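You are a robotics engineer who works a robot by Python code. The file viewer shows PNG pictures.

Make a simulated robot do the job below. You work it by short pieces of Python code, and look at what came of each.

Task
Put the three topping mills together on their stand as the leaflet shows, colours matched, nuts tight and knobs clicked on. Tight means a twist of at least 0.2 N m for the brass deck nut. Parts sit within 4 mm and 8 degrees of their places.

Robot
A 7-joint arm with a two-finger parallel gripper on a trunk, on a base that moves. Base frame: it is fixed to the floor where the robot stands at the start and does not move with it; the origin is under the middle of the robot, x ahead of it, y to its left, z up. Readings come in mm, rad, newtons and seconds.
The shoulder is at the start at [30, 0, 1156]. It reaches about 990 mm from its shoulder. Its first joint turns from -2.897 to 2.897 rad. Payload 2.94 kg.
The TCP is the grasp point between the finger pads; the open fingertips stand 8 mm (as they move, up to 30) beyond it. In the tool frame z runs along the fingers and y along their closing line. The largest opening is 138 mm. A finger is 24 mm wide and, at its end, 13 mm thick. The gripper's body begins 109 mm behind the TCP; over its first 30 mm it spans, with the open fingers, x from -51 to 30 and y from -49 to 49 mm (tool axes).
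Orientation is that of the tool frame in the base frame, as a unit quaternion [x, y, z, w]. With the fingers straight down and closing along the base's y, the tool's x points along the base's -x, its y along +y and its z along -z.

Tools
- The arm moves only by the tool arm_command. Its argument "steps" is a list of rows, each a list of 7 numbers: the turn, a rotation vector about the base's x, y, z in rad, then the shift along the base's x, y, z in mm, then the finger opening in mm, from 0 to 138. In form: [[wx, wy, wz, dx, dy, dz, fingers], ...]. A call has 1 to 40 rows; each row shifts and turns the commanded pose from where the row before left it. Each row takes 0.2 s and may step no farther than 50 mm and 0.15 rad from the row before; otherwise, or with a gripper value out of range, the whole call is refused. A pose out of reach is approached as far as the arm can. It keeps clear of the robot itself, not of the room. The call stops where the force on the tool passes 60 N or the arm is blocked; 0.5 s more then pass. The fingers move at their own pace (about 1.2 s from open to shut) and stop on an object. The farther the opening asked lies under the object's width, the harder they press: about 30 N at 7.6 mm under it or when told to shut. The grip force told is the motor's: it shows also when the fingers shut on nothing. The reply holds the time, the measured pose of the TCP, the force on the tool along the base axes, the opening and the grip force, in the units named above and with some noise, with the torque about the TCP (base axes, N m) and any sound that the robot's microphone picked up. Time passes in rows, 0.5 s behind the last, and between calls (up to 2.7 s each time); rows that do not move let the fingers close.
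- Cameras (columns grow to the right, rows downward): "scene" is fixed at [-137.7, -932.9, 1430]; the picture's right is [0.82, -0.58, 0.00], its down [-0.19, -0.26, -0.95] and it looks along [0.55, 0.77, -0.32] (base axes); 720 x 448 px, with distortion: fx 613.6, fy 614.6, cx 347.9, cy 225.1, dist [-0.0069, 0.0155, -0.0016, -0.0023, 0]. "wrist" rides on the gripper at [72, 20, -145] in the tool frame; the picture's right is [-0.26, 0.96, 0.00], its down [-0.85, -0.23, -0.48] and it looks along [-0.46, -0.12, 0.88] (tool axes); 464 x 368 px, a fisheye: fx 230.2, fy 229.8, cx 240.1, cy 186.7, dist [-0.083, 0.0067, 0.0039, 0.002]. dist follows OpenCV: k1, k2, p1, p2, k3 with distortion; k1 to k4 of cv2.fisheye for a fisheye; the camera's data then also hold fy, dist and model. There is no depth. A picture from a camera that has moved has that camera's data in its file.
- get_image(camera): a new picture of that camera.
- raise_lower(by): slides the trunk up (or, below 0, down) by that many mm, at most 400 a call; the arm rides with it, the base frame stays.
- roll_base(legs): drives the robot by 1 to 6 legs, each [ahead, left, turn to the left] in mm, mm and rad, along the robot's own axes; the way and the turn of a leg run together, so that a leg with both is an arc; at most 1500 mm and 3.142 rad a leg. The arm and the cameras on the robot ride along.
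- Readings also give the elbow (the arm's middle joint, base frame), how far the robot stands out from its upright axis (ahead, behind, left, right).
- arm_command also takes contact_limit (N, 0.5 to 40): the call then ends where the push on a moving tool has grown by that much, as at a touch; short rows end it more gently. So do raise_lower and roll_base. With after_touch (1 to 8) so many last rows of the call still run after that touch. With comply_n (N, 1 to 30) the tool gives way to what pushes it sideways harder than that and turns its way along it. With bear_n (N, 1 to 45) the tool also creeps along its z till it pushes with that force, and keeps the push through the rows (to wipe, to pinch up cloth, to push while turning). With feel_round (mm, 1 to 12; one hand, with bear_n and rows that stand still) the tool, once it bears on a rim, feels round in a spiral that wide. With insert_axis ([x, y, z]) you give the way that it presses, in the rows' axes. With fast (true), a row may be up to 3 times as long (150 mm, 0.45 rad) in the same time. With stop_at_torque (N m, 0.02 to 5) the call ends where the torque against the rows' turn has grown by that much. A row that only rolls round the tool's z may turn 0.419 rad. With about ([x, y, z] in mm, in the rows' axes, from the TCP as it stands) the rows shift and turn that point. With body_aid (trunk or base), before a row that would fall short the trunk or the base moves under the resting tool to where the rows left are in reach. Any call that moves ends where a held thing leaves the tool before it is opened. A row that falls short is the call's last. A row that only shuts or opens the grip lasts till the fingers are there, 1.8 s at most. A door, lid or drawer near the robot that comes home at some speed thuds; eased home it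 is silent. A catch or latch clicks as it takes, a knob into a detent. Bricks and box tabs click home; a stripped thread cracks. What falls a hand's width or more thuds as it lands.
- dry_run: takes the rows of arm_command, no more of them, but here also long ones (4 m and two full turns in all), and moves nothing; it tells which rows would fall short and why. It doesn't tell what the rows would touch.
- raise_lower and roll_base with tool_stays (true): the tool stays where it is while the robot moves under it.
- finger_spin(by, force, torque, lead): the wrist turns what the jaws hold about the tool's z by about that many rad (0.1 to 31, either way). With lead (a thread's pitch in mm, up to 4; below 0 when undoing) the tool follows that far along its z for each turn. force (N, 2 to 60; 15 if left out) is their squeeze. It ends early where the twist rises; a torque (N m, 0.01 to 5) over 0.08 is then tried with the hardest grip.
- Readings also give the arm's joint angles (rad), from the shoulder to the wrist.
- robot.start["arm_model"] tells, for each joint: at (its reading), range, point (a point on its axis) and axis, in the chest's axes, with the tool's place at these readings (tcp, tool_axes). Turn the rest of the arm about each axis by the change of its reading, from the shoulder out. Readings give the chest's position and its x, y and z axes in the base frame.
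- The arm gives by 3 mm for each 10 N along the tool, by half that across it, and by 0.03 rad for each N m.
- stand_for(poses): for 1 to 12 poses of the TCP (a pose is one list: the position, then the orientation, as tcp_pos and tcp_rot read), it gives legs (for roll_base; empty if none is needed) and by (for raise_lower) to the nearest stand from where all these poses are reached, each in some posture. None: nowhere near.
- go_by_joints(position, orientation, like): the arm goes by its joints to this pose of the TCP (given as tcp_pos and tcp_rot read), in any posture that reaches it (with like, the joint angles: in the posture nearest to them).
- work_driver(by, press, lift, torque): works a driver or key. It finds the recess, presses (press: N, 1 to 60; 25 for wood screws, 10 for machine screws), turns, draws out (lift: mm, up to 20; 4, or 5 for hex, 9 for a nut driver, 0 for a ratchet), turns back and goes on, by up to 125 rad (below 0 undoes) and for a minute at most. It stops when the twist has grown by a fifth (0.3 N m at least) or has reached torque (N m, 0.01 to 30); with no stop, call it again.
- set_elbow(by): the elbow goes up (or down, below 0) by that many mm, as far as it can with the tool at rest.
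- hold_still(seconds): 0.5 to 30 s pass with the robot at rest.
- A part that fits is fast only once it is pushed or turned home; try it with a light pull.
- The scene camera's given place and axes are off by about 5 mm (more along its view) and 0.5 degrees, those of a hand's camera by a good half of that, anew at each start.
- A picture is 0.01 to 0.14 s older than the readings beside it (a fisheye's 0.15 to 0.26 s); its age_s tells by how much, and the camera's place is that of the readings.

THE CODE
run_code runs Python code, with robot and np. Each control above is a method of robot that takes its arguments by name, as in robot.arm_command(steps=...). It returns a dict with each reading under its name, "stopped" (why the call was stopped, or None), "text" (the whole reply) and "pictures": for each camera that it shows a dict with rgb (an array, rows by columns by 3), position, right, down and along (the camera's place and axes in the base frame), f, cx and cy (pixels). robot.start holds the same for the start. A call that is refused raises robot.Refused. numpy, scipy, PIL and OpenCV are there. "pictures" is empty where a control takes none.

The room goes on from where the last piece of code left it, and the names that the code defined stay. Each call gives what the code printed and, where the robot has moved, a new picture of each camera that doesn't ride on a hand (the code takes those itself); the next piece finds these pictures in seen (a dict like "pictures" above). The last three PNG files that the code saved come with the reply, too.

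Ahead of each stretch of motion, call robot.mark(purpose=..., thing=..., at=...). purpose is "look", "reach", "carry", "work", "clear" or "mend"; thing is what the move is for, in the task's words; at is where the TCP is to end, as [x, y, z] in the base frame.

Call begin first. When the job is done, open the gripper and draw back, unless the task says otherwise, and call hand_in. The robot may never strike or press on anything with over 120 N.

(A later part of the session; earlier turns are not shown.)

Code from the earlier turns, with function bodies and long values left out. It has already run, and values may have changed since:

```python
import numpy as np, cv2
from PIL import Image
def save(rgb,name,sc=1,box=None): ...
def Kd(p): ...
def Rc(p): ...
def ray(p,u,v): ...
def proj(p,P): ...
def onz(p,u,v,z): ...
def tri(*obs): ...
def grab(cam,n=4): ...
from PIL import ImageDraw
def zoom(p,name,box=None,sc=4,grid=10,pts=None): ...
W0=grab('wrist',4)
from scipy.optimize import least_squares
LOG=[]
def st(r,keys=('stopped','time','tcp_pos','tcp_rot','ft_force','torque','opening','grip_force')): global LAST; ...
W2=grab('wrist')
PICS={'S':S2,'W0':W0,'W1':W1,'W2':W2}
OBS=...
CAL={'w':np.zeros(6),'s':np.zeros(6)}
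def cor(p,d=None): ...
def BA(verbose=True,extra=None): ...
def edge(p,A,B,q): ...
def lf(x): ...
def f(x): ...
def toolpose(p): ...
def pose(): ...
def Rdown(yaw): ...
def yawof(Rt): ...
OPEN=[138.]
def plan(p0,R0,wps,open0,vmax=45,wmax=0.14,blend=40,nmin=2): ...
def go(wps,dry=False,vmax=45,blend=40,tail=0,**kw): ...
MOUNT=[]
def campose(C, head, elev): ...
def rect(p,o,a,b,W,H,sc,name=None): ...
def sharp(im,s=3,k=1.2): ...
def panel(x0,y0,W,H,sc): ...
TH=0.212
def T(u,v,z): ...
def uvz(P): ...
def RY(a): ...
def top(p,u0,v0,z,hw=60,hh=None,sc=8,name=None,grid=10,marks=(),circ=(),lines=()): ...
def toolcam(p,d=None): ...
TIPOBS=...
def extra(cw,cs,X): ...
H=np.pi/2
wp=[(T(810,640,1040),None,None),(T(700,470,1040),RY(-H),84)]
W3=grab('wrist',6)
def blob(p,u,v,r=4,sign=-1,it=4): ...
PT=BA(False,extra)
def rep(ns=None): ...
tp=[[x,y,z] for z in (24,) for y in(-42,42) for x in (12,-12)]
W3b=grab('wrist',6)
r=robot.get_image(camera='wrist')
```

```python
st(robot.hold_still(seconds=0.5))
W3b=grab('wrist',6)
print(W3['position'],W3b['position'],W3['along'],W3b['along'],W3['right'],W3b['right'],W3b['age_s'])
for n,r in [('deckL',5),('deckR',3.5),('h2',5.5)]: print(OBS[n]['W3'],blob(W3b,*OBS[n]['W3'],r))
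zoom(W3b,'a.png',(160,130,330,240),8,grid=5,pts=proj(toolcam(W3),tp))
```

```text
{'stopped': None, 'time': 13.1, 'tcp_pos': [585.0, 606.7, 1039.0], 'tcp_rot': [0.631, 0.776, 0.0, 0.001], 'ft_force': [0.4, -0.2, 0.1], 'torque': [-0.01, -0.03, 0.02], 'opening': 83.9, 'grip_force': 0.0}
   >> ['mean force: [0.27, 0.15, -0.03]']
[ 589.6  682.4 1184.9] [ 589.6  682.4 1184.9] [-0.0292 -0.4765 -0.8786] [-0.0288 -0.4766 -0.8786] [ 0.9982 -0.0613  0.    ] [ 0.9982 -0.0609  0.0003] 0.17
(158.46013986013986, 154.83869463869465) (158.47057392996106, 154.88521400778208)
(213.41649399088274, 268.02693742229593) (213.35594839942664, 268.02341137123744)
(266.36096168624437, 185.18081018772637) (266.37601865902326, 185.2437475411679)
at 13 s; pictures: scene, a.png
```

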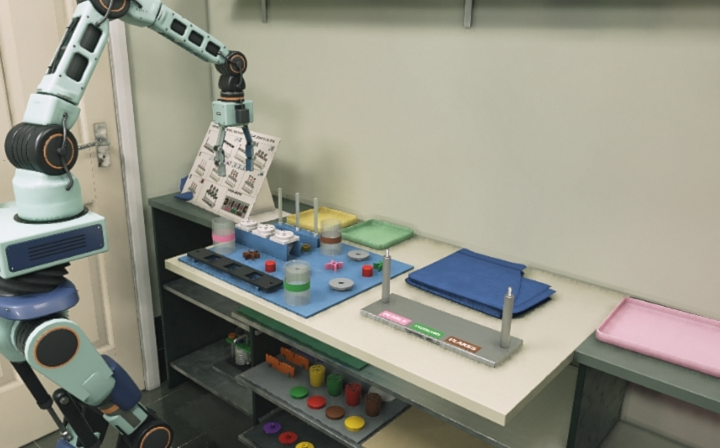

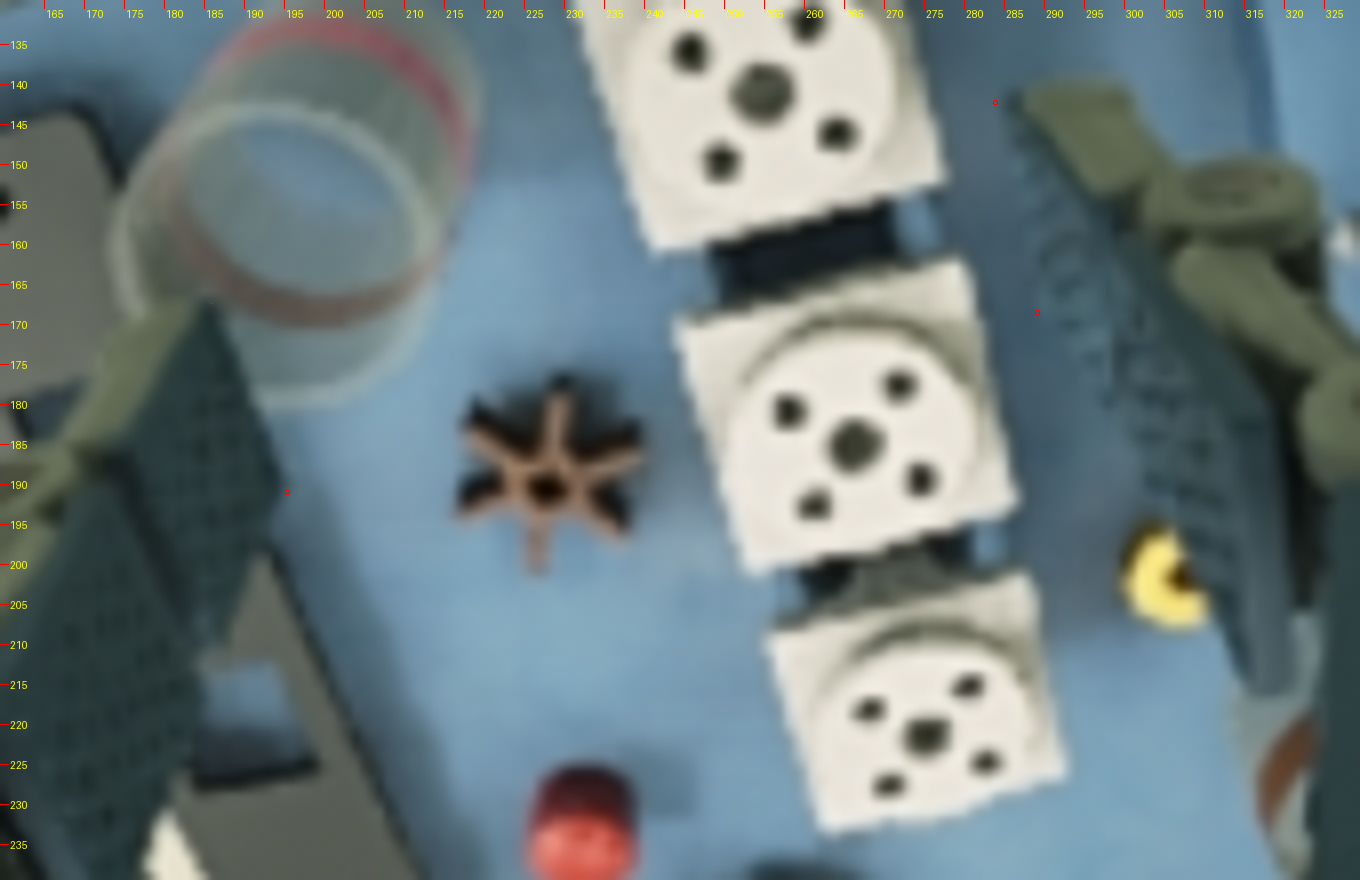

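```python
def tipz(o): return 30-100*(1-np.sqrt(1-((o/2-6.4)/100)**2))
def plan_open(rows,o0,o1,at):
    for i,r in enumerate(rows): r[6]=float(o1 if i>=at else o0)
def go(wps,dry=False,vmax=45,blend=40,tail=0,op=None,op_at=0,quiet=False,**kw):
    p0,R0=pose(); rows=plan(p0,R0,[w[:2] for w in wps],OPEN[0],vmax=vmax,blend=blend)
    if op is not None: plan_open(rows,OPEN[0],op,op_at if isinstance(op_at,int) else int(op_at*len(rows)))
    rows+=[[0,0,0,0,0,0,rows[-1][6]] for i in range(tail)]
    if dry:
        print(len(rows),robot.dry_run(steps=rows[:40])['text']); return rows
    for i in range(0,len(rows),40):
        r=robot.arm_command(steps=rows[i:i+40],**kw)
        if r['stopped']: break
    OPEN[0]=rows[-1][6]
    return show(r)
def show(r):
    global LAST
    LAST=r; LOG.append({k:v for k,v in r.items() if k!='pictures'})
    p,Rt=pose(); MOUNT.append(Rt.T@(np.array(r['tcp_pos'])-p))
    F=np.array(r['ft_force']); zz=uvz(Rt[:,2])
    print(f"t={r['time']} stop={r['stopped']} uvz={uvz(p).round(1)} (read {uvz(r['tcp_pos']).round(1)}) yaw={yawof(Rt)-TH:.4f} tilt={zz[:2].round(4)} F={uvz(F).round(1)} Tq={uvz(r['torque']).round(2)} open={r['opening']} grip={r['grip_force']}")
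    ex=[l for l in r['text'].split('\n') if not l.startswith(('time','tcp_','ft_force','torque:','opening','grip_force','joint angles','elbow','trunk travel','robot x','stands out','chest','joints allow'))]
    print('   J',r['joint angles'],ex if ex else '')
    return r
PICS['W3']=W3
robot.mark(purpose='reach',thing='deck',at=T(547,304,837).tolist())
go([(T(547.2,304.4,915),RY(-H+0.005))])
W4=grab('wrist',6); PICS['W4']=W4
zoom(W4,'w.png',None,3,grid=20)
top(W4,560,304,825.5,175,60,4,'a.png',grid=10,marks=[uvz(PT[n])[:2] for n in ('deckL','deckR')])
```

```text
t=15.1 stop=None uvz=[546.5 304.6 914.9] (read [546.5 303.9 913.6]) yaw=-1.5676 tilt=[ 0.0005 -0.0002] F=[ 0.2 -0.1 -0.7] Tq=[ 0.    0.02 -0.02] open=83.9 grip=0.1
   J [0.141, 0.452, -0.332, 2.168, 0.269, 0.559, 0.909]
at 15 s; pictures: scene, w.png, a.png
```

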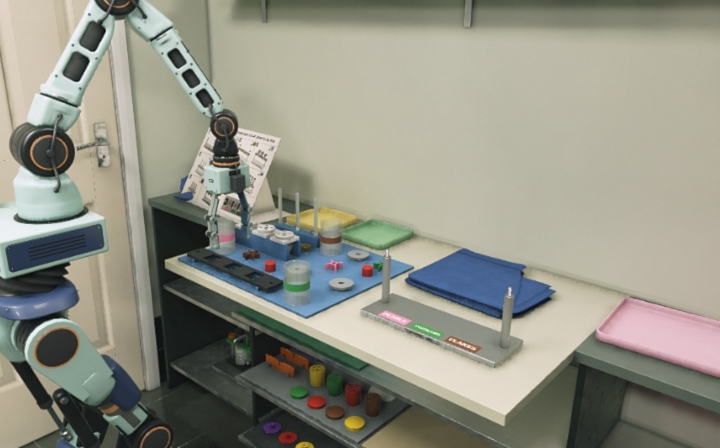

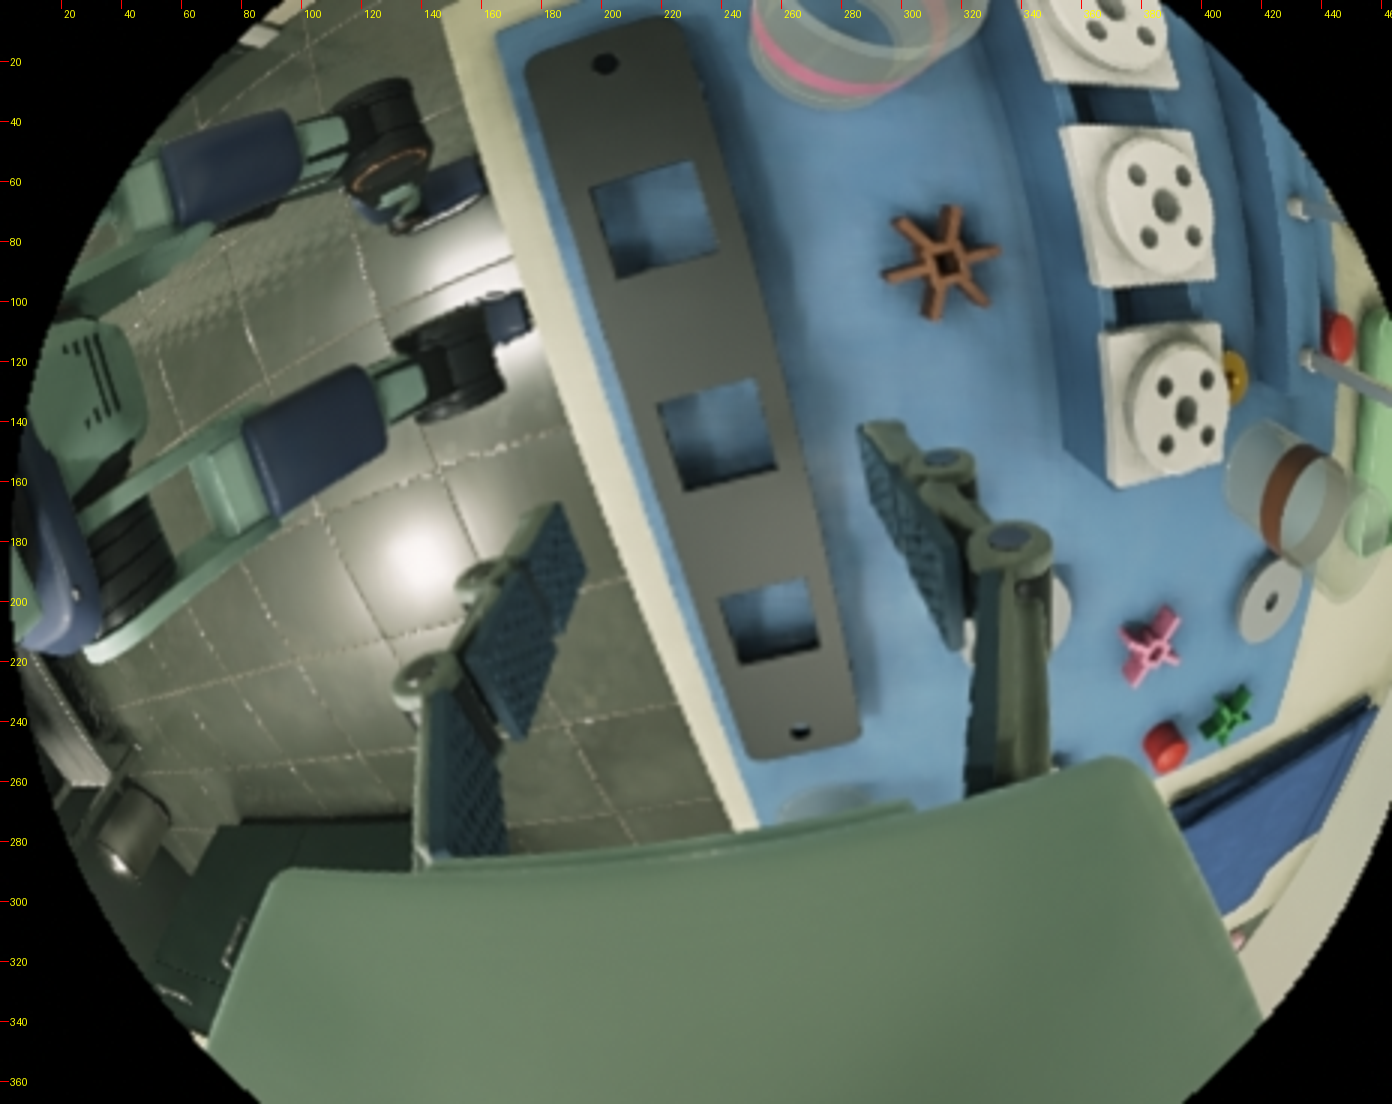

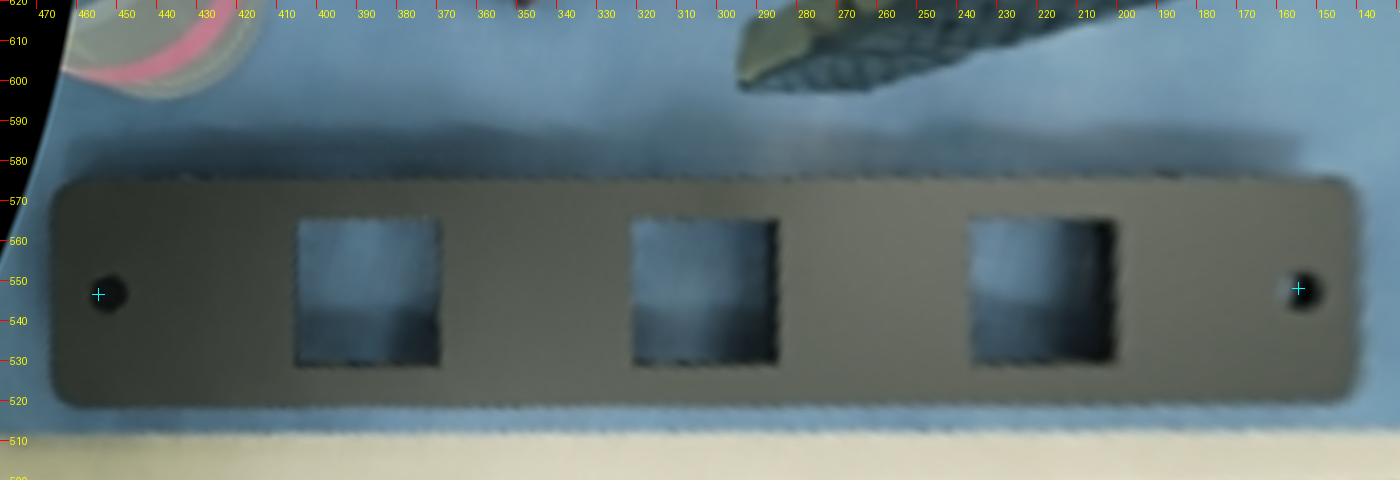

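```python
from scipy.sparse import lil_matrix
PSIG={}  # per picture pose sigma (mm, rad)
DP={}
def cor2(k,cw=None,cs=None,dp=None):
    p=PICS[k]; d=(CAL['w'] if cw is None else cw) if p['model']=='fisheye' else (CAL['s'] if cs is None else cs)
    return cor(p,d+(DP.get(k,np.zeros(6)) if dp is None else dp))
def BA(extra=None,cons=None):
    names=[n for n in OBS if len(OBS[n])>=2]; ks=[k for k in PICS if PICS[k]['model']=='fisheye']
    X0=[tri(*[(cor2(k),*uv) for k,uv in OBS[n].items()])[0] for n in names]
    byk={k:[(i,OBS[n][k]) for i,n in enumerate(names) if k in OBS[n]] for k in PICS}
    nk=len(ks)
    def f(x):
        cw,cs=x[:6],x[6:12]; D=x[12:12+6*nk].reshape(-1,6); X=x[12+6*nk:].reshape(-1,3)
        r=[cw[:3]/np.array([2.5,2.5,4]),cw[3:]/0.005,cs[:3]/np.array([5,5,10.]),cs[3:]/0.009]
        for k in PICS:
            dp=np.zeros(6)
            if k in ks:
                dp=D[ks.index(k)]; s=PSIG.get(k,(0.3,0.0007)); r+=[dp[:3]/s[0],dp[3:]/s[1]]
            if byk[k]:
                idx=[i for i,_ in byk[k]]; uv=np.array([u for _,u in byk[k]])
                r.append(((proj(cor2(k,cw,cs,dp),X[idx])-uv)/0.35).ravel())
        if extra: r.append(extra(cw,cs,dict(zip(names,X))))
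        return np.concatenate(r)
    s=least_squares(f,np.concatenate([CAL['w'],CAL['s'],np.ravel([DP.get(k,np.zeros(6)) for k in ks]),np.ravel(X0)]),loss='soft_l1',x_scale='jac',max_nfev=40)
    CAL['w'],CAL['s']=s.x[:6],s.x[6:12]
    for i,k in enumerate(ks): DP[k]=s.x[12+6*i:18+6*i]
    C=np.linalg.pinv(s.jac.T@s.jac); print('cal w',CAL['w'].round(4),'sd',np.sqrt(np.diag(C))[:6].round(4),'cost',round(s.cost,1))
    return dict(zip(names,s.x[12+6*nk:].reshape(-1,3)))
def rep(ns=None):
    for n in ns or PT: print(n,uvz(PT[n]).round(1),{k:(proj(cor2(k),PT[n])[0]-uv).round(1).tolist() for k,uv in OBS[n].items()})
PSIG.update({'W1':(1.5,0.003),'W2':(1.0,0.002),'W0':(0.7,0.001),'L1':(0.7,0.002)})
for n,(x,y),r in [('deckL',(605,63),7),('h1',(1186,412),6),('h2',(1166,206),7),('lidfar',(1271,601),4.5),('pink',(1157,653),2.5)]:
    b=blob(W4,x/3-.5,y/3-.5,r); print(n,b); OBS[n]['W4']=b
OBS['deckR']['W4']=(266.2,243.4)
OBS['brown']={'W4':blob(W4,315,87.5,5),'W3':blob(W3,227.7,190.3,3),'W2':blob(W2,271,191.3,2.5)}
OBS['matNL']['W4']=(164.7,10.5); OBS['matFR']['W4']=(425,240.3)
for j,(a,b) in enumerate([((1137,174),(783,550.5)),((1183,175),(818,534)),((1149,237),(785.5,578)),((1194,236),(825,569))]): pass
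TIPOBS=TIPOBS[:4]
def extra(cw,cs,X):
    c=toolcam(W0,cw); return np.concatenate([(proj(c,P)[0]-uv)/1.0 for P,uv in TIPOBS])
PT=BA(extra); rep(); print(extra(CAL['w'],0,0).round(1)); print({k:v.round(4) for k,v in DP.items()})
zoom(W4,'a.png',(230,180,300,260),12,grid=5,pts=[OBS['deckR']['W4']])
```

```text
deckL (201.27408688574627, 20.827551124224236)
h1 (394.8153772948966, 137.04661168166857)
h2 (388.10122470251014, 68.43033093025275)
lidfar (423.360286591607, 200.3723643807574)
pink (384.723070398643, 217.64461407972863)
cal w [ 2.2138  0.3151 -6.2303 -0.0027 -0.001  -0.0042] sd [0.6398 0.6248 0.9815 0.0023 0.0015 0.0017] cost 42.1
deckR [547.  153.5 825.6] {'W2': [0.1, -0.5], 'S': [0.0, -0.2], 'W0': [-0.1, -0.1], 'W3': [0.1, -0.1], 'W4': [0.1, 0.2]}
deckL [545.8 453.1 825.1] {'W2': [-0.0, -0.0], 'S': [0.3, 0.0], 'W1': [-0.1, -0.0], 'W3': [0.3, 0.1], 'W4': [-0.2, -0.3]}
lidmid [657.5 180.7 820.2] {'W2': [0.1, 0.0], 'S': [0.2, 0.0], 'W1': [0.2, -0.3], 'W0': [-0.2, 0.2], 'W3': [-0.0, 0.1]}
lidfar [844.5 138.  819.7] {'W2': [0.1, -0.1], 'S': [0.0, 0.1], 'W1': [0.1, -0.3], 'W0': [-0.1, 0.1], 'W4': [0.1, 0.1]}
lidnear [671.7  40.5 820. ] {'S': [0.0, -0.0], 'W1': [0.0, -0.0]}
pink [745.5 135.4 821.4] {'W2': [-0.6, 0.4], 'S': [-0.1, -0.2], 'W1': [0.0, 0.0], 'W3': [0.0, -0.4], 'W4': [-0.2, -0.1]}
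red1 [621.5 245.4 829.6] {'W2': [-0.0, 0.3], 'S': [-0.4, 0.2]}
red2 [774.8  45.1 828.5] {'W2': [-0.4, 0.9], 'S': [0.1, 0.2], 'W1': [0.8, -0.3]}
h1 [716.5 293.3 872.2] {'W2': [-0.1, -0.2], 'S': [0.3, -0.3], 'W3': [-0.0, -0.0], 'W4': [-0.0, -0.0]}
h2 [716.3 368.4 872.4] {'W2': [0.1, -0.1], 'W1': [-0.3, -0.1], 'W3': [0.0, 0.2], 'W4': [0.1, -0.1]}
h3 [716.  443.9 871.6] {'W2': [-0.1, 0.1], 'W1': [-0.2, 0.4], 'W3': [-0.3, -0.2]}
matFR [908.5  -5.  804.7] {'W2': [0.3, -0.2], 'S': [0.3, -0.6], 'W4': [-0.7, -0.0]}
matNR [509.2  -6.4 802.7] {'W2': [0.0, -0.8], 'S': [0.1, -0.1], 'W1': [-0.0, 0.2]}
matNL [506.4 493.3 803.6] {'W2': [0.2, -0.0], 'S': [-0.4, 0.0], 'W1': [-0.4, 0.1], 'W3': [0.1, 0.3], 'W4': [0.0, -0.1]}
standFL [606.8 -77.8 810.7] {'W2': [-0.0, 0.2], 'S': [-0.4, 0.3], 'W1': [-0.1, 1.0], 'W0': [0.0, -0.2]}
standFR [ 614.4 -412.   810.6] {'W2': [-0.1, 0.6], 'S': [-0.2, 0.2], 'W0': [-0.0, 0.1]}
table [ 500.5 -498.1  796.3] {'W2': [0.6, -0.4], 'S': [0.2, -0.3], 'W1': [-0.1, -0.4], 'W0': [0.0, -0.0]}
nut2 [866.4 411.2 823.5] {'L1': [0.0, 0.1], 'W2': [-0.0, -0.3]}
sh3 [836.  444.6 948.4] {'L1': [0.0, -0.5], 'S': [-0.4, -0.1], 'W1': [0.5, 0.2], 'W3': [0.2, 0.2]}
sh2 [832.9 365.8 949.3] {'S': [-0.1, 0.1], 'W1': [0.0, 0.1]}
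studL [676.4 -93.8 939.9] {'S': [-0.0, 0.1], 'W1': [-0.0, 0.1]}
studR [ 684.4 -392.7  938.7] {'S': [-0.1, 0.2], 'W2': [-0.1, 0.6]}
nut1 [787.1 282.5 821.2] {'S': [0.2, 0.1], 'W0': [0.6, -0.2], 'W3': [0.0, 0.0]}
brown [644.5 348.9 822.8] {'W4': [0.1, -0.1], 'W3': [-0.0, 0.1], 'W2': [-0.1, -0.2]}
[ 0.3 -0.2  0.5  0.2 -1.3  0.9 -1.   0.4]
{'W0': array([-0.0676, -0.108 , -0.0481,  0.    ,  0.    , -0.0001]), 'W1': array([ 0.6556,  0.3528,  1.1079, -0.001 , -0.0004,  0.0013]), 'W2': array([-0.0585, -0.8409, -0.5799,  0.0005, -0.0007, -0.003 ]), 'L1': array([ 0.0941, -1.6089,  0.0826,  0.0005,  0.0003,  0.0018]), 'W3': array([ 0.127 ,  0.2865,  0.0625, -0.0003,  0.0003, -0.0001]), 'W4': array([-0.041 , -0.1418, -0.2178,  0.0003, -0.0002,  0.    ])}
at 15 s; pictures: a.png
```

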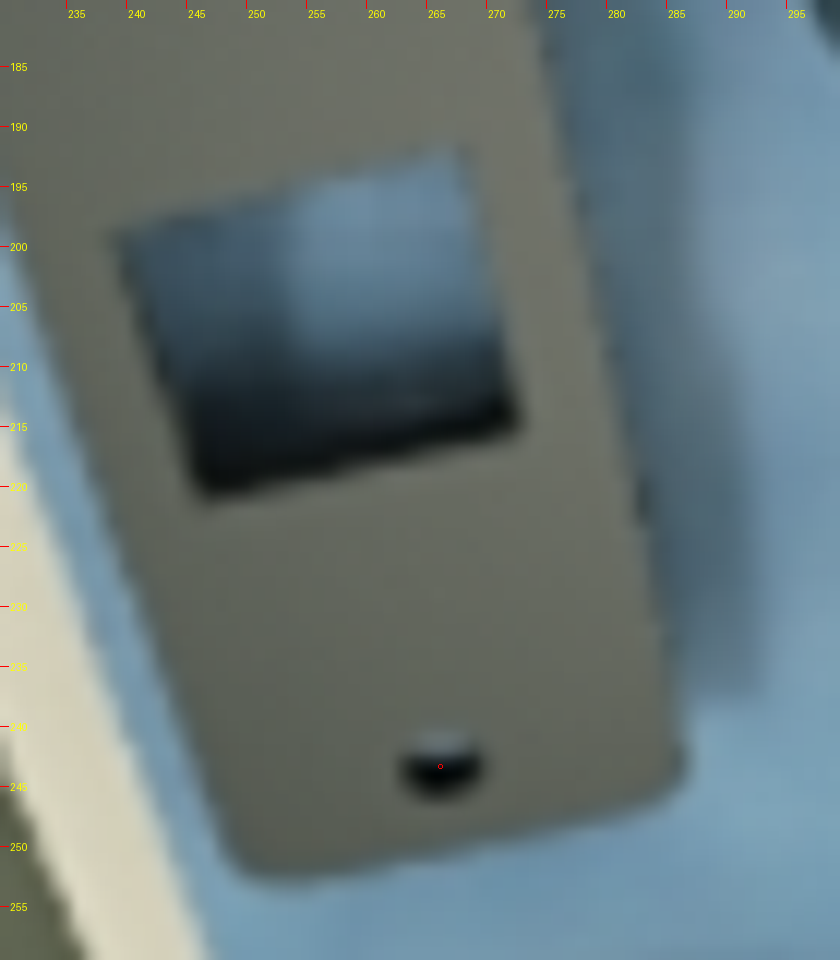

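```python
def grip(o,n=1):
    r=robot.arm_command(steps=[[0,0,0,0,0,0,float(o)]]*n); OPEN[0]=float(o); return show(r)
go([(T(546.4,303.3,838.5),RY(-H+0.004))],vmax=30)
grip(46,2)
G1=grab('wrist',6)
zoom(G1,'w.png',None,3,grid=20)
top(G1,560,304,825.4,175,60,4,'a.png',grid=10,marks=[uvz(PT[n])[:2] for n in ('deckL','deckR')])
```

```text
t=16.6 stop=None uvz=[546.8 302.4 837.1] (read [547.2 300.8 836.8]) yaw=-1.5595 tilt=[-0.     -0.0019] F=[-1.4  0.5  0.4] Tq=[-0.02  0.02 -0.04] open=83.9 grip=0.0
   J [0.251, 0.644, -0.208, 2.155, 0.344, 0.37, 0.831] 
t=17.5 stop=None uvz=[546.5 303.1 837.7] (read [546.2 301.2 837.5]) yaw=-1.5589 tilt=[ 0.0017 -0.0019] F=[-0.4 -0.7  0.7] Tq=[ 0.19 -0.02  0.02] open=57.6 grip=30.2
   J [0.25, 0.642, -0.208, 2.159, 0.346, 0.368, 0.831] ['mean force: [-0.19, 0.07, 0.32]']
at 18 s; pictures: scene, w.png, a.png
```

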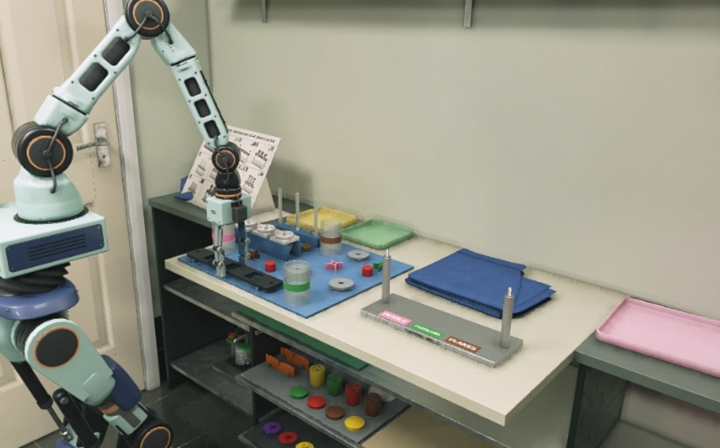

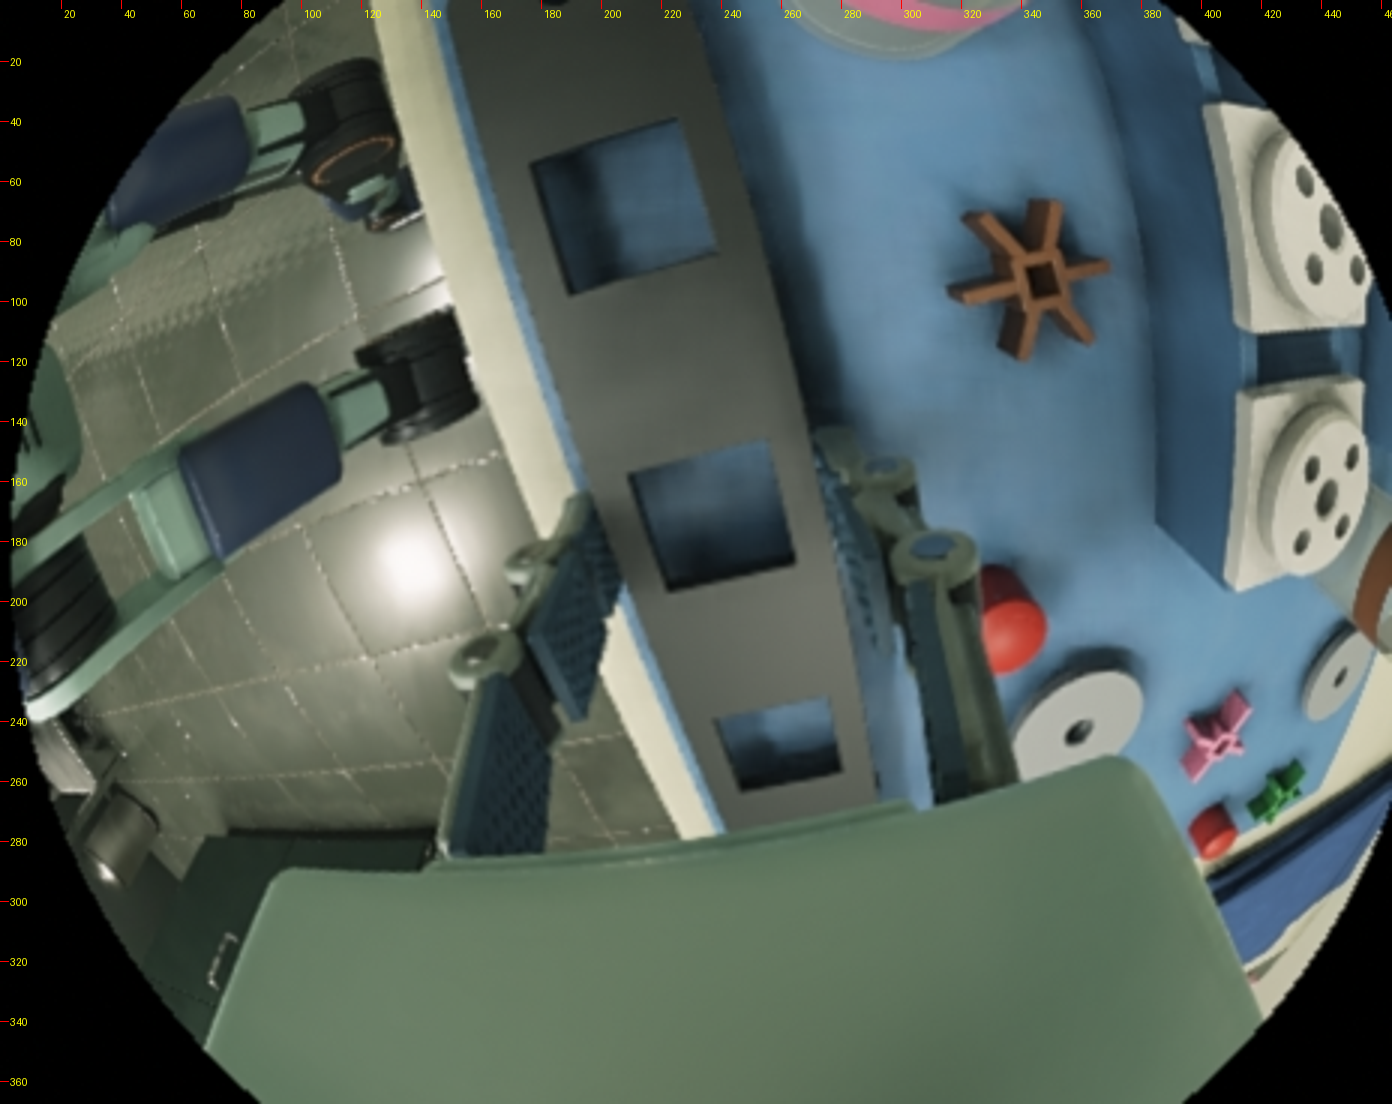

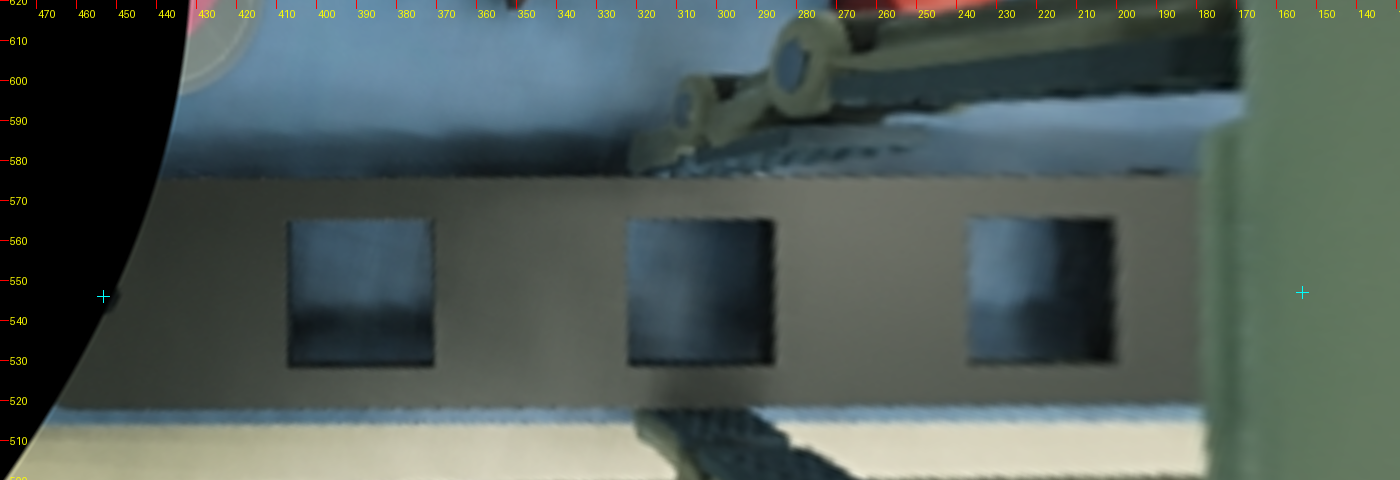

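```python
robot.mark(purpose='carry',thing='deck',at=T(680,-243,940).tolist())
go([(T(546.4,303.3,900),),(T(575,260,1020),RY(-H+0.015))])
r=show(robot.roll_base(legs=[[27,-250,0]])); print(r['robot x, y, heading'],uvz([*r['robot x, y, heading'][:2],0]))
G2=grab('wrist',6)
zoom(G2,'w.png',None,3,grid=20)
```

```text
t=19.1 stop=None uvz=[ 575.6  262.  1020.9] (read [ 575.1  261.6 1020.2]) yaw=-1.5602 tilt=[-0.0002 -0.0018] F=[-0.9 -0.1 -1.7] Tq=[0.   0.   0.03] open=57.6 grip=30.1
   J [0.155, 0.337, -0.396, 1.939, 0.162, 0.895, 0.939] 
t=21.9 stop=None uvz=[ 606.1   17.2 1020.5] (read [ 606.5   16.3 1020.8]) yaw=-1.5577 tilt=[ 0.0015 -0.0014] F=[-0.4  0.6 -1.6] Tq=[-0.02 -0.02 -0.01] open=57.6 grip=29.4
   J [0.154, 0.339, -0.396, 1.939, 0.162, 0.894, 0.941] 
[134.5, 251.6, 0.224] [184.42937    217.66629845   0.        ]
at 22 s; pictures: scene, w.png
```

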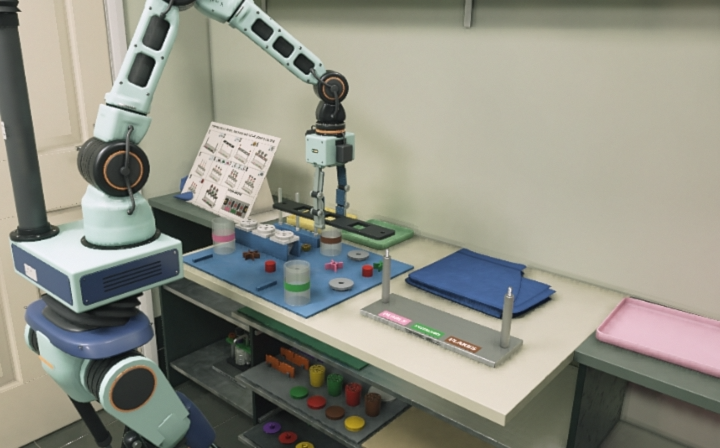

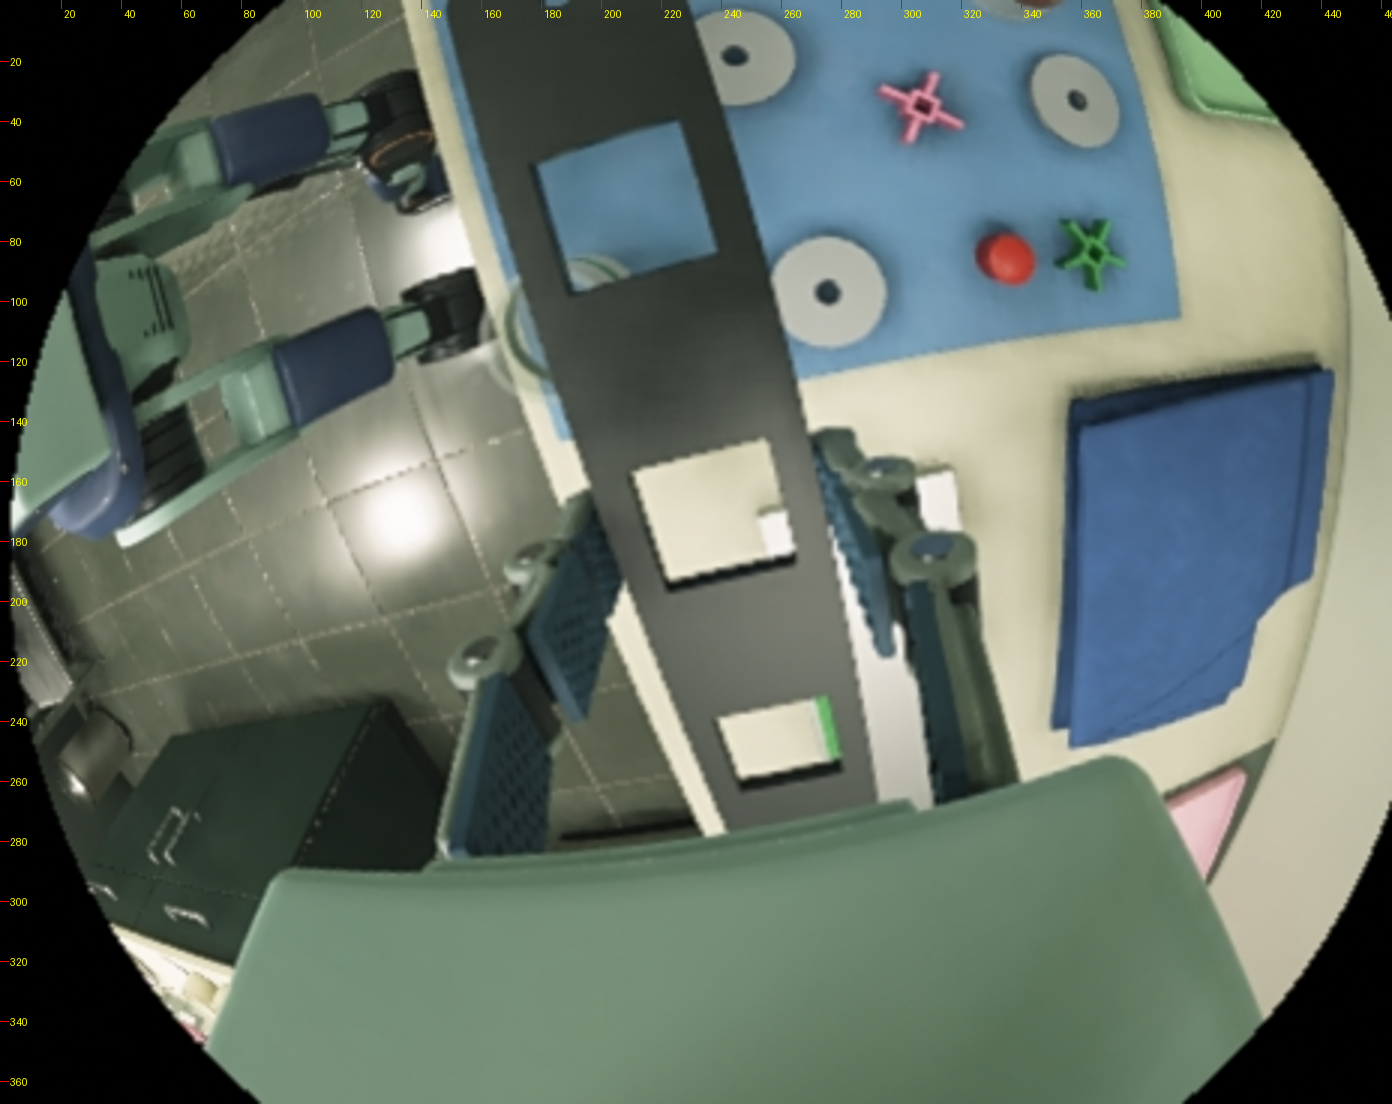

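```python
go([(T(684,-194,1058),RY(-H+0.027))])
G3=grab('wrist',8); PICS['G3']=G3; SG3=grab('scene',6)
zoom(G3,'w.png',(150,0,330,290),4.5,grid=10,pts=proj(cor(G3),[PT['studL'],PT['studR']]))
```

```text
t=23.8 stop=None uvz=[ 682.3 -195.5 1058.1] (read [ 685.  -196.3 1058. ]) yaw=-1.5507 tilt=[ 0.0041 -0.0017] F=[-0.  -0.5 -1.6] Tq=[-0.02 -0.06 -0.01] open=57.6 grip=30.1
   J [0.539, 0.794, -0.384, 1.077, 0.281, 1.314, 0.675]
at 24 s; pictures: scene, w.png
```

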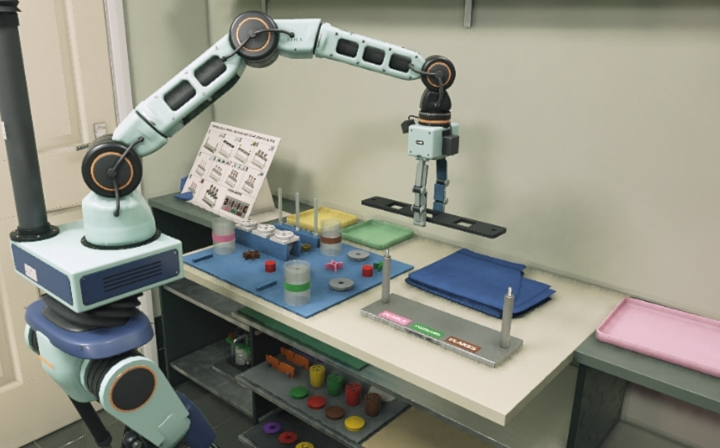

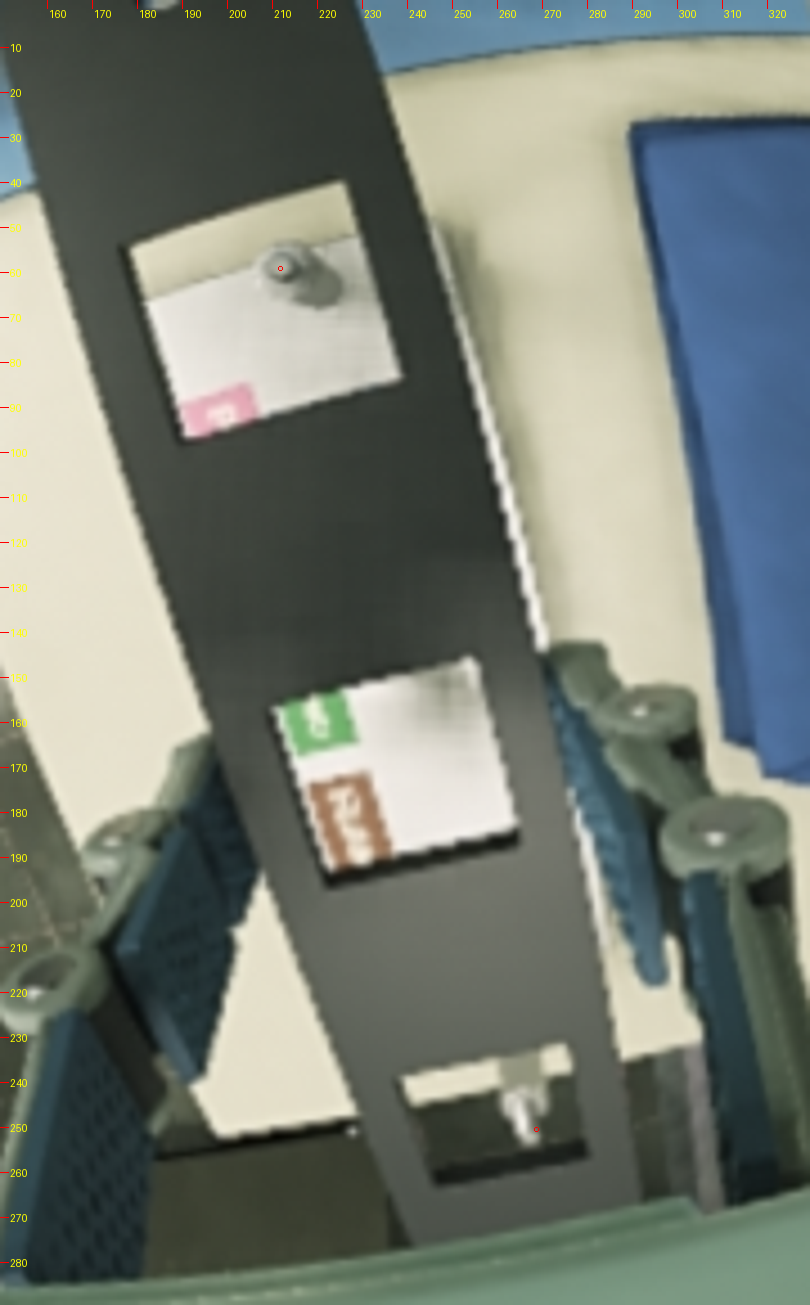

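```python
def multi(ims,name):
    ims=[i if isinstance(i,Image.Image) else Image.fromarray(i) for i in ims]
    W=sum(i.width for i in ims)+4*(len(ims)-1);Hh=max(i.height for i in ims); o=Image.new('RGB',(W,Hh)); x=0
    for i in ims: o.paste(i,(x,0)); x+=i.width+4
    o.save(name)
def zm(p,box,sc,grid=5,pts=None):
    zoom(p,'/tmp/_z.png',box,sc,grid,pts); return Image.open('/tmp/_z.png').copy()
multi([zm(G3,(172,35,244,102),10),zm(G3,(232,222,288,270),12)],'a.png')
multi([zm(SG3,(374,242,400,268),20,2),zm(SG3,(496,280,522,306),20,2)],'b.png')
zoom(G3,'c.png',(204,140,272,202),10,grid=5)
```

```text
at 24 s; pictures: _z.png, b.png, c.png
```

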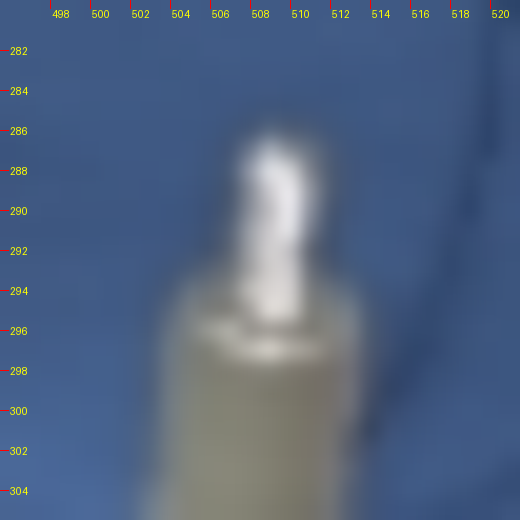

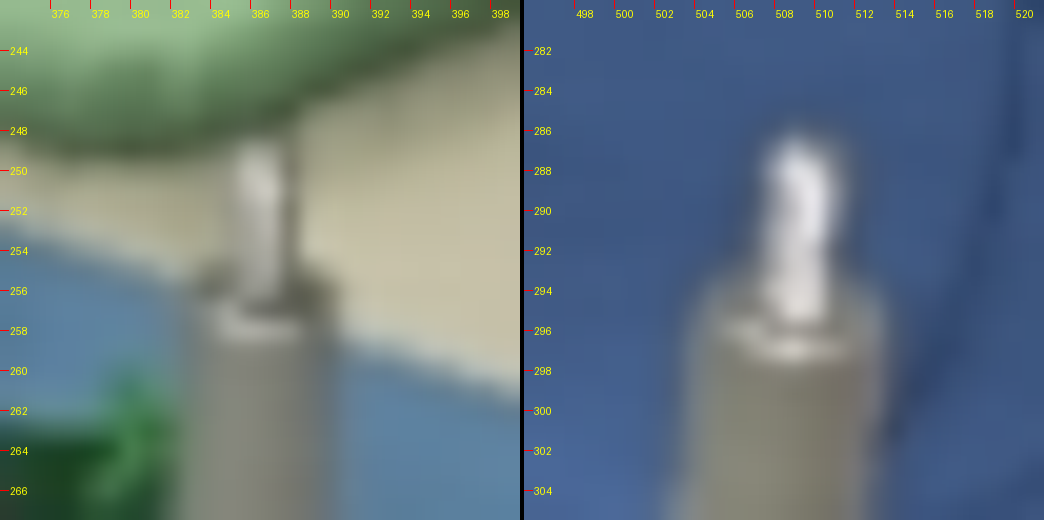

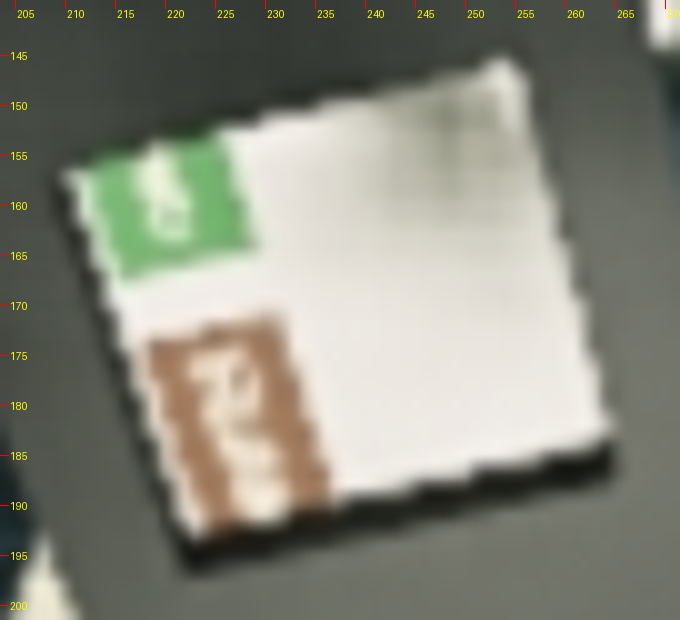

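```python
def zm(p,box=None,sc=4,grid=10,pts=None):
    im=Image.fromarray(p['rgb'])
    if box is None: box=(0,0,im.width,im.height)
    box=tuple(int(round(b)) for b in box)
    im=im.crop(box); im=im.resize((int(im.width*sc),int(im.height*sc)),Image.BICUBIC); d=ImageDraw.Draw(im)
    if grid:
        for x in range((box[0]//grid+1)*grid,box[2],grid):
            X=(x+.5-box[0])*sc; d.line([X,0,X,8],fill='red'); d.text((X+2,8),str(x),fill='yellow')
        for y in range((box[1]//grid+1)*grid,box[3],grid):
            Y=(y+.5-box[1])*sc; d.line([0,Y,8,Y],fill='red'); d.text((10,Y-5),str(y),fill='yellow')
    if pts is not None:
        for u,v in pts:
            X=(u+.5-box[0])*sc;Y=(v+.5-box[1])*sc; d.ellipse([X-1.5,Y-1.5,X+1.5,Y+1.5],outline='red')
    return im
def ttop(p,z,x0=0,y0=0,hw=40,hh=None,sc=8,grid=10,marks=(),circ=(),lines=()):
    """tool-frame plane z; picture: tool x to the left, tool y up"""
    hh=hh or hw
    im=Image.fromarray(rect(toolcam(p),[x0+hw,y0+hh,z],[-1,0,0],[0,-1,0],2*hw,2*hh,sc)); d=ImageDraw.Draw(im)
    px=lambda x,y:((x0+hw-x)*sc,(y0+hh-y)*sc)
    for x in range(int(np.ceil((x0-hw)/grid))*grid,int(x0+hw)+1,grid):
        X,_=px(x,0); d.line([X,0,X,8],fill='red'); d.text((X+2,8),str(x),fill='yellow')
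    for y in range(int(np.ceil((y0-hh)/grid))*grid,int(y0+hh)+1,grid):
        _,Y=px(0,y); d.line([0,Y,8,Y],fill='red'); d.text((10,Y-5),str(y),fill='yellow')
    for x,y in marks:
        X,Y=px(x,y); d.line([X-6,Y,X+6,Y],fill='cyan'); d.line([X,Y-6,X,Y+6],fill='cyan')
    for x,y,r in circ:
        X,Y=px(x,y); d.ellipse([X-r*sc,Y-r*sc,X+r*sc,Y+r*sc],outline='cyan')
    for L in lines: d.line([c for q in L for c in px(*q)],fill='cyan')
    return im
def sq(x,y,w,a=0,h=None):
    h=h or w; c,s=np.cos(a),np.sin(a); return [(x+c*i*w/2-s*j*h/2,y+s*i*w/2+c*j*h/2) for i,j in [(1,1),(1,-1),(-1,-1),(-1,1),(1,1)]]
ttop(G3,12.3,10,0,125,35,6,lines=[sq(x,0,36.6) for x in(-85,0,85)]+[sq(0,0,330,0,58)]).save('a.png')
multi([top(G3,677,-94,922,20,20,14,grid=5),top(G3,682,-393,922,20,20,14,grid=5)],'b.png')
multi([top(G3,677,-94,939,20,20,14,grid=5),top(G3,682,-393,939,20,20,14,grid=5)],'c.png')
for uv in [(386.5,256.5),(386.6,248.8)]:
    o,r=ray(cor(SG3),*uv); P=T(676.5,-94,0); t=((P-o)[:2]@r[:2])/(r[:2]@r[:2]); print(uvz(o+t*r))
for uv in [(508.7,295.2),(509.3,286.6)]:
    o,r=ray(cor(SG3),*uv); P=T(682,-393.5,0); t=((P-o)[:2]@r[:2])/(r[:2]@r[:2]); print(uvz(o+t*r))
```

```text
[676.6121263  -94.1424659  922.78526296]
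[676.38603345 -93.85528065 941.23092858]
[ 682.48437756 -394.49527692  922.87245997]
[ 682.23009328 -393.97216693  941.0329499 ]
at 24 s; pictures: a.png, b.png, c.png
```

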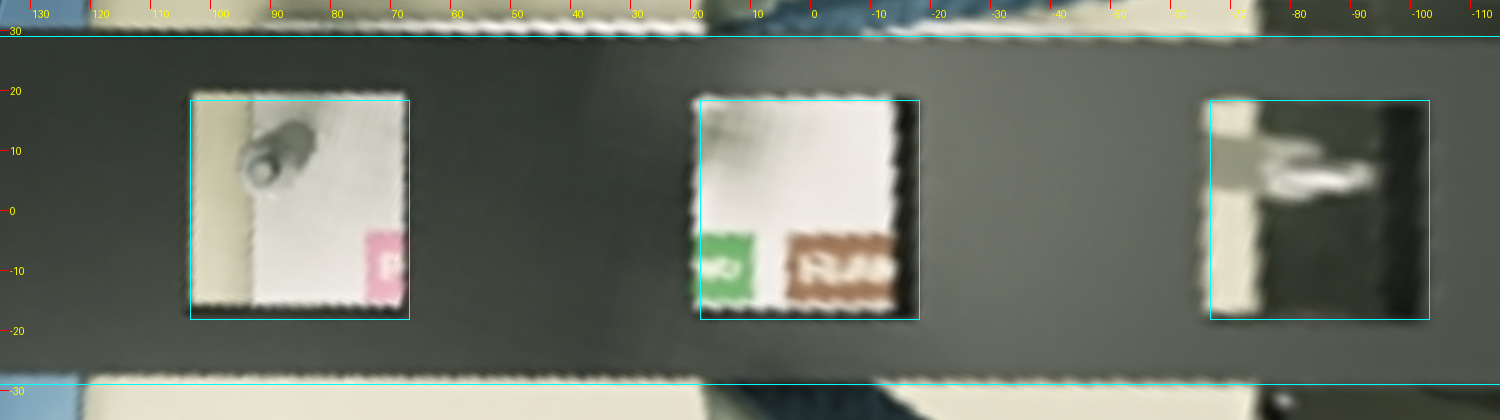

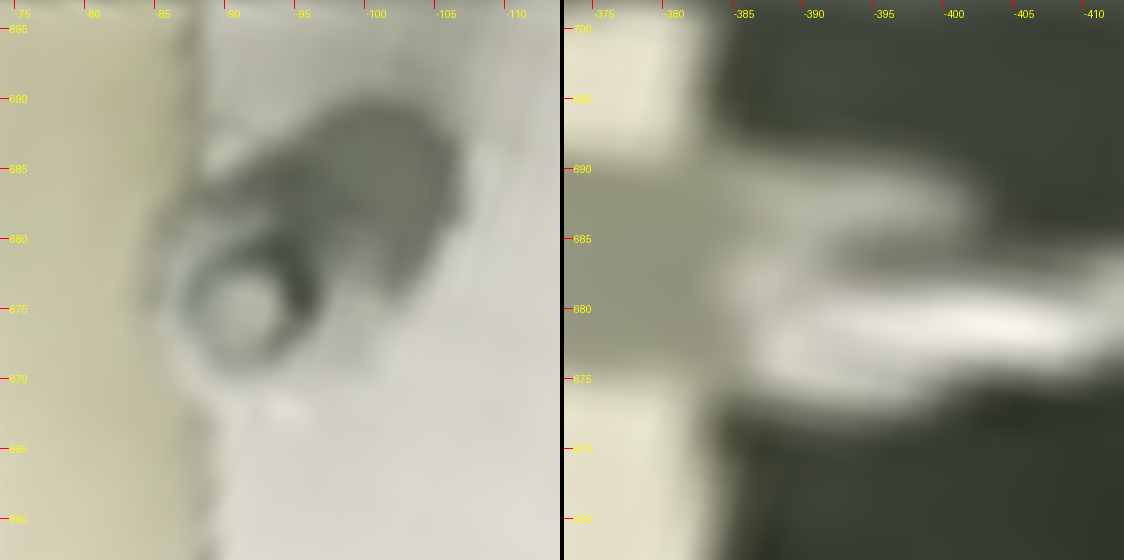

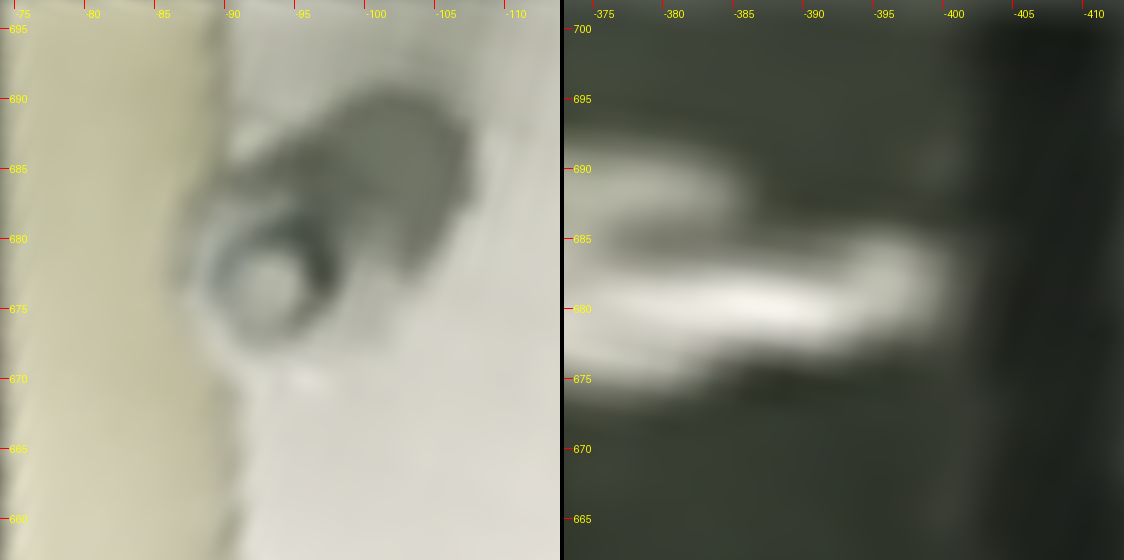

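```python
go([(T(681,-240,1005),RY(-H+0.025)),(T(679.0,-244.3,966),)],blend=25)
G4=grab('wrist',8); SG4=grab('scene',6)
multi([zm(SG4,(362,230,412,275),12,5),zm(SG4,(484,265,534,310),12,5)],'b.png')
zm(G4,(120,0,360,290),4,10,pts=proj(cor(G4),[T(676.9,-93.4,941),T(682,-393.7,941)])).save('a.png')
```

```text
t=25.2 stop=None uvz=[ 680.2 -244.6  965.8] (read [ 680.3 -245.3  963.7]) yaw=-1.5424 tilt=[-0.0004  0.0033] F=[-0.2 -0.4 -1.4] Tq=[0. 0. 0.] open=57.6 grip=29.4
   J [0.635, 0.99, -0.354, 0.979, 0.314, 1.223, 0.607]
at 25 s; pictures: scene, b.png, a.png
```

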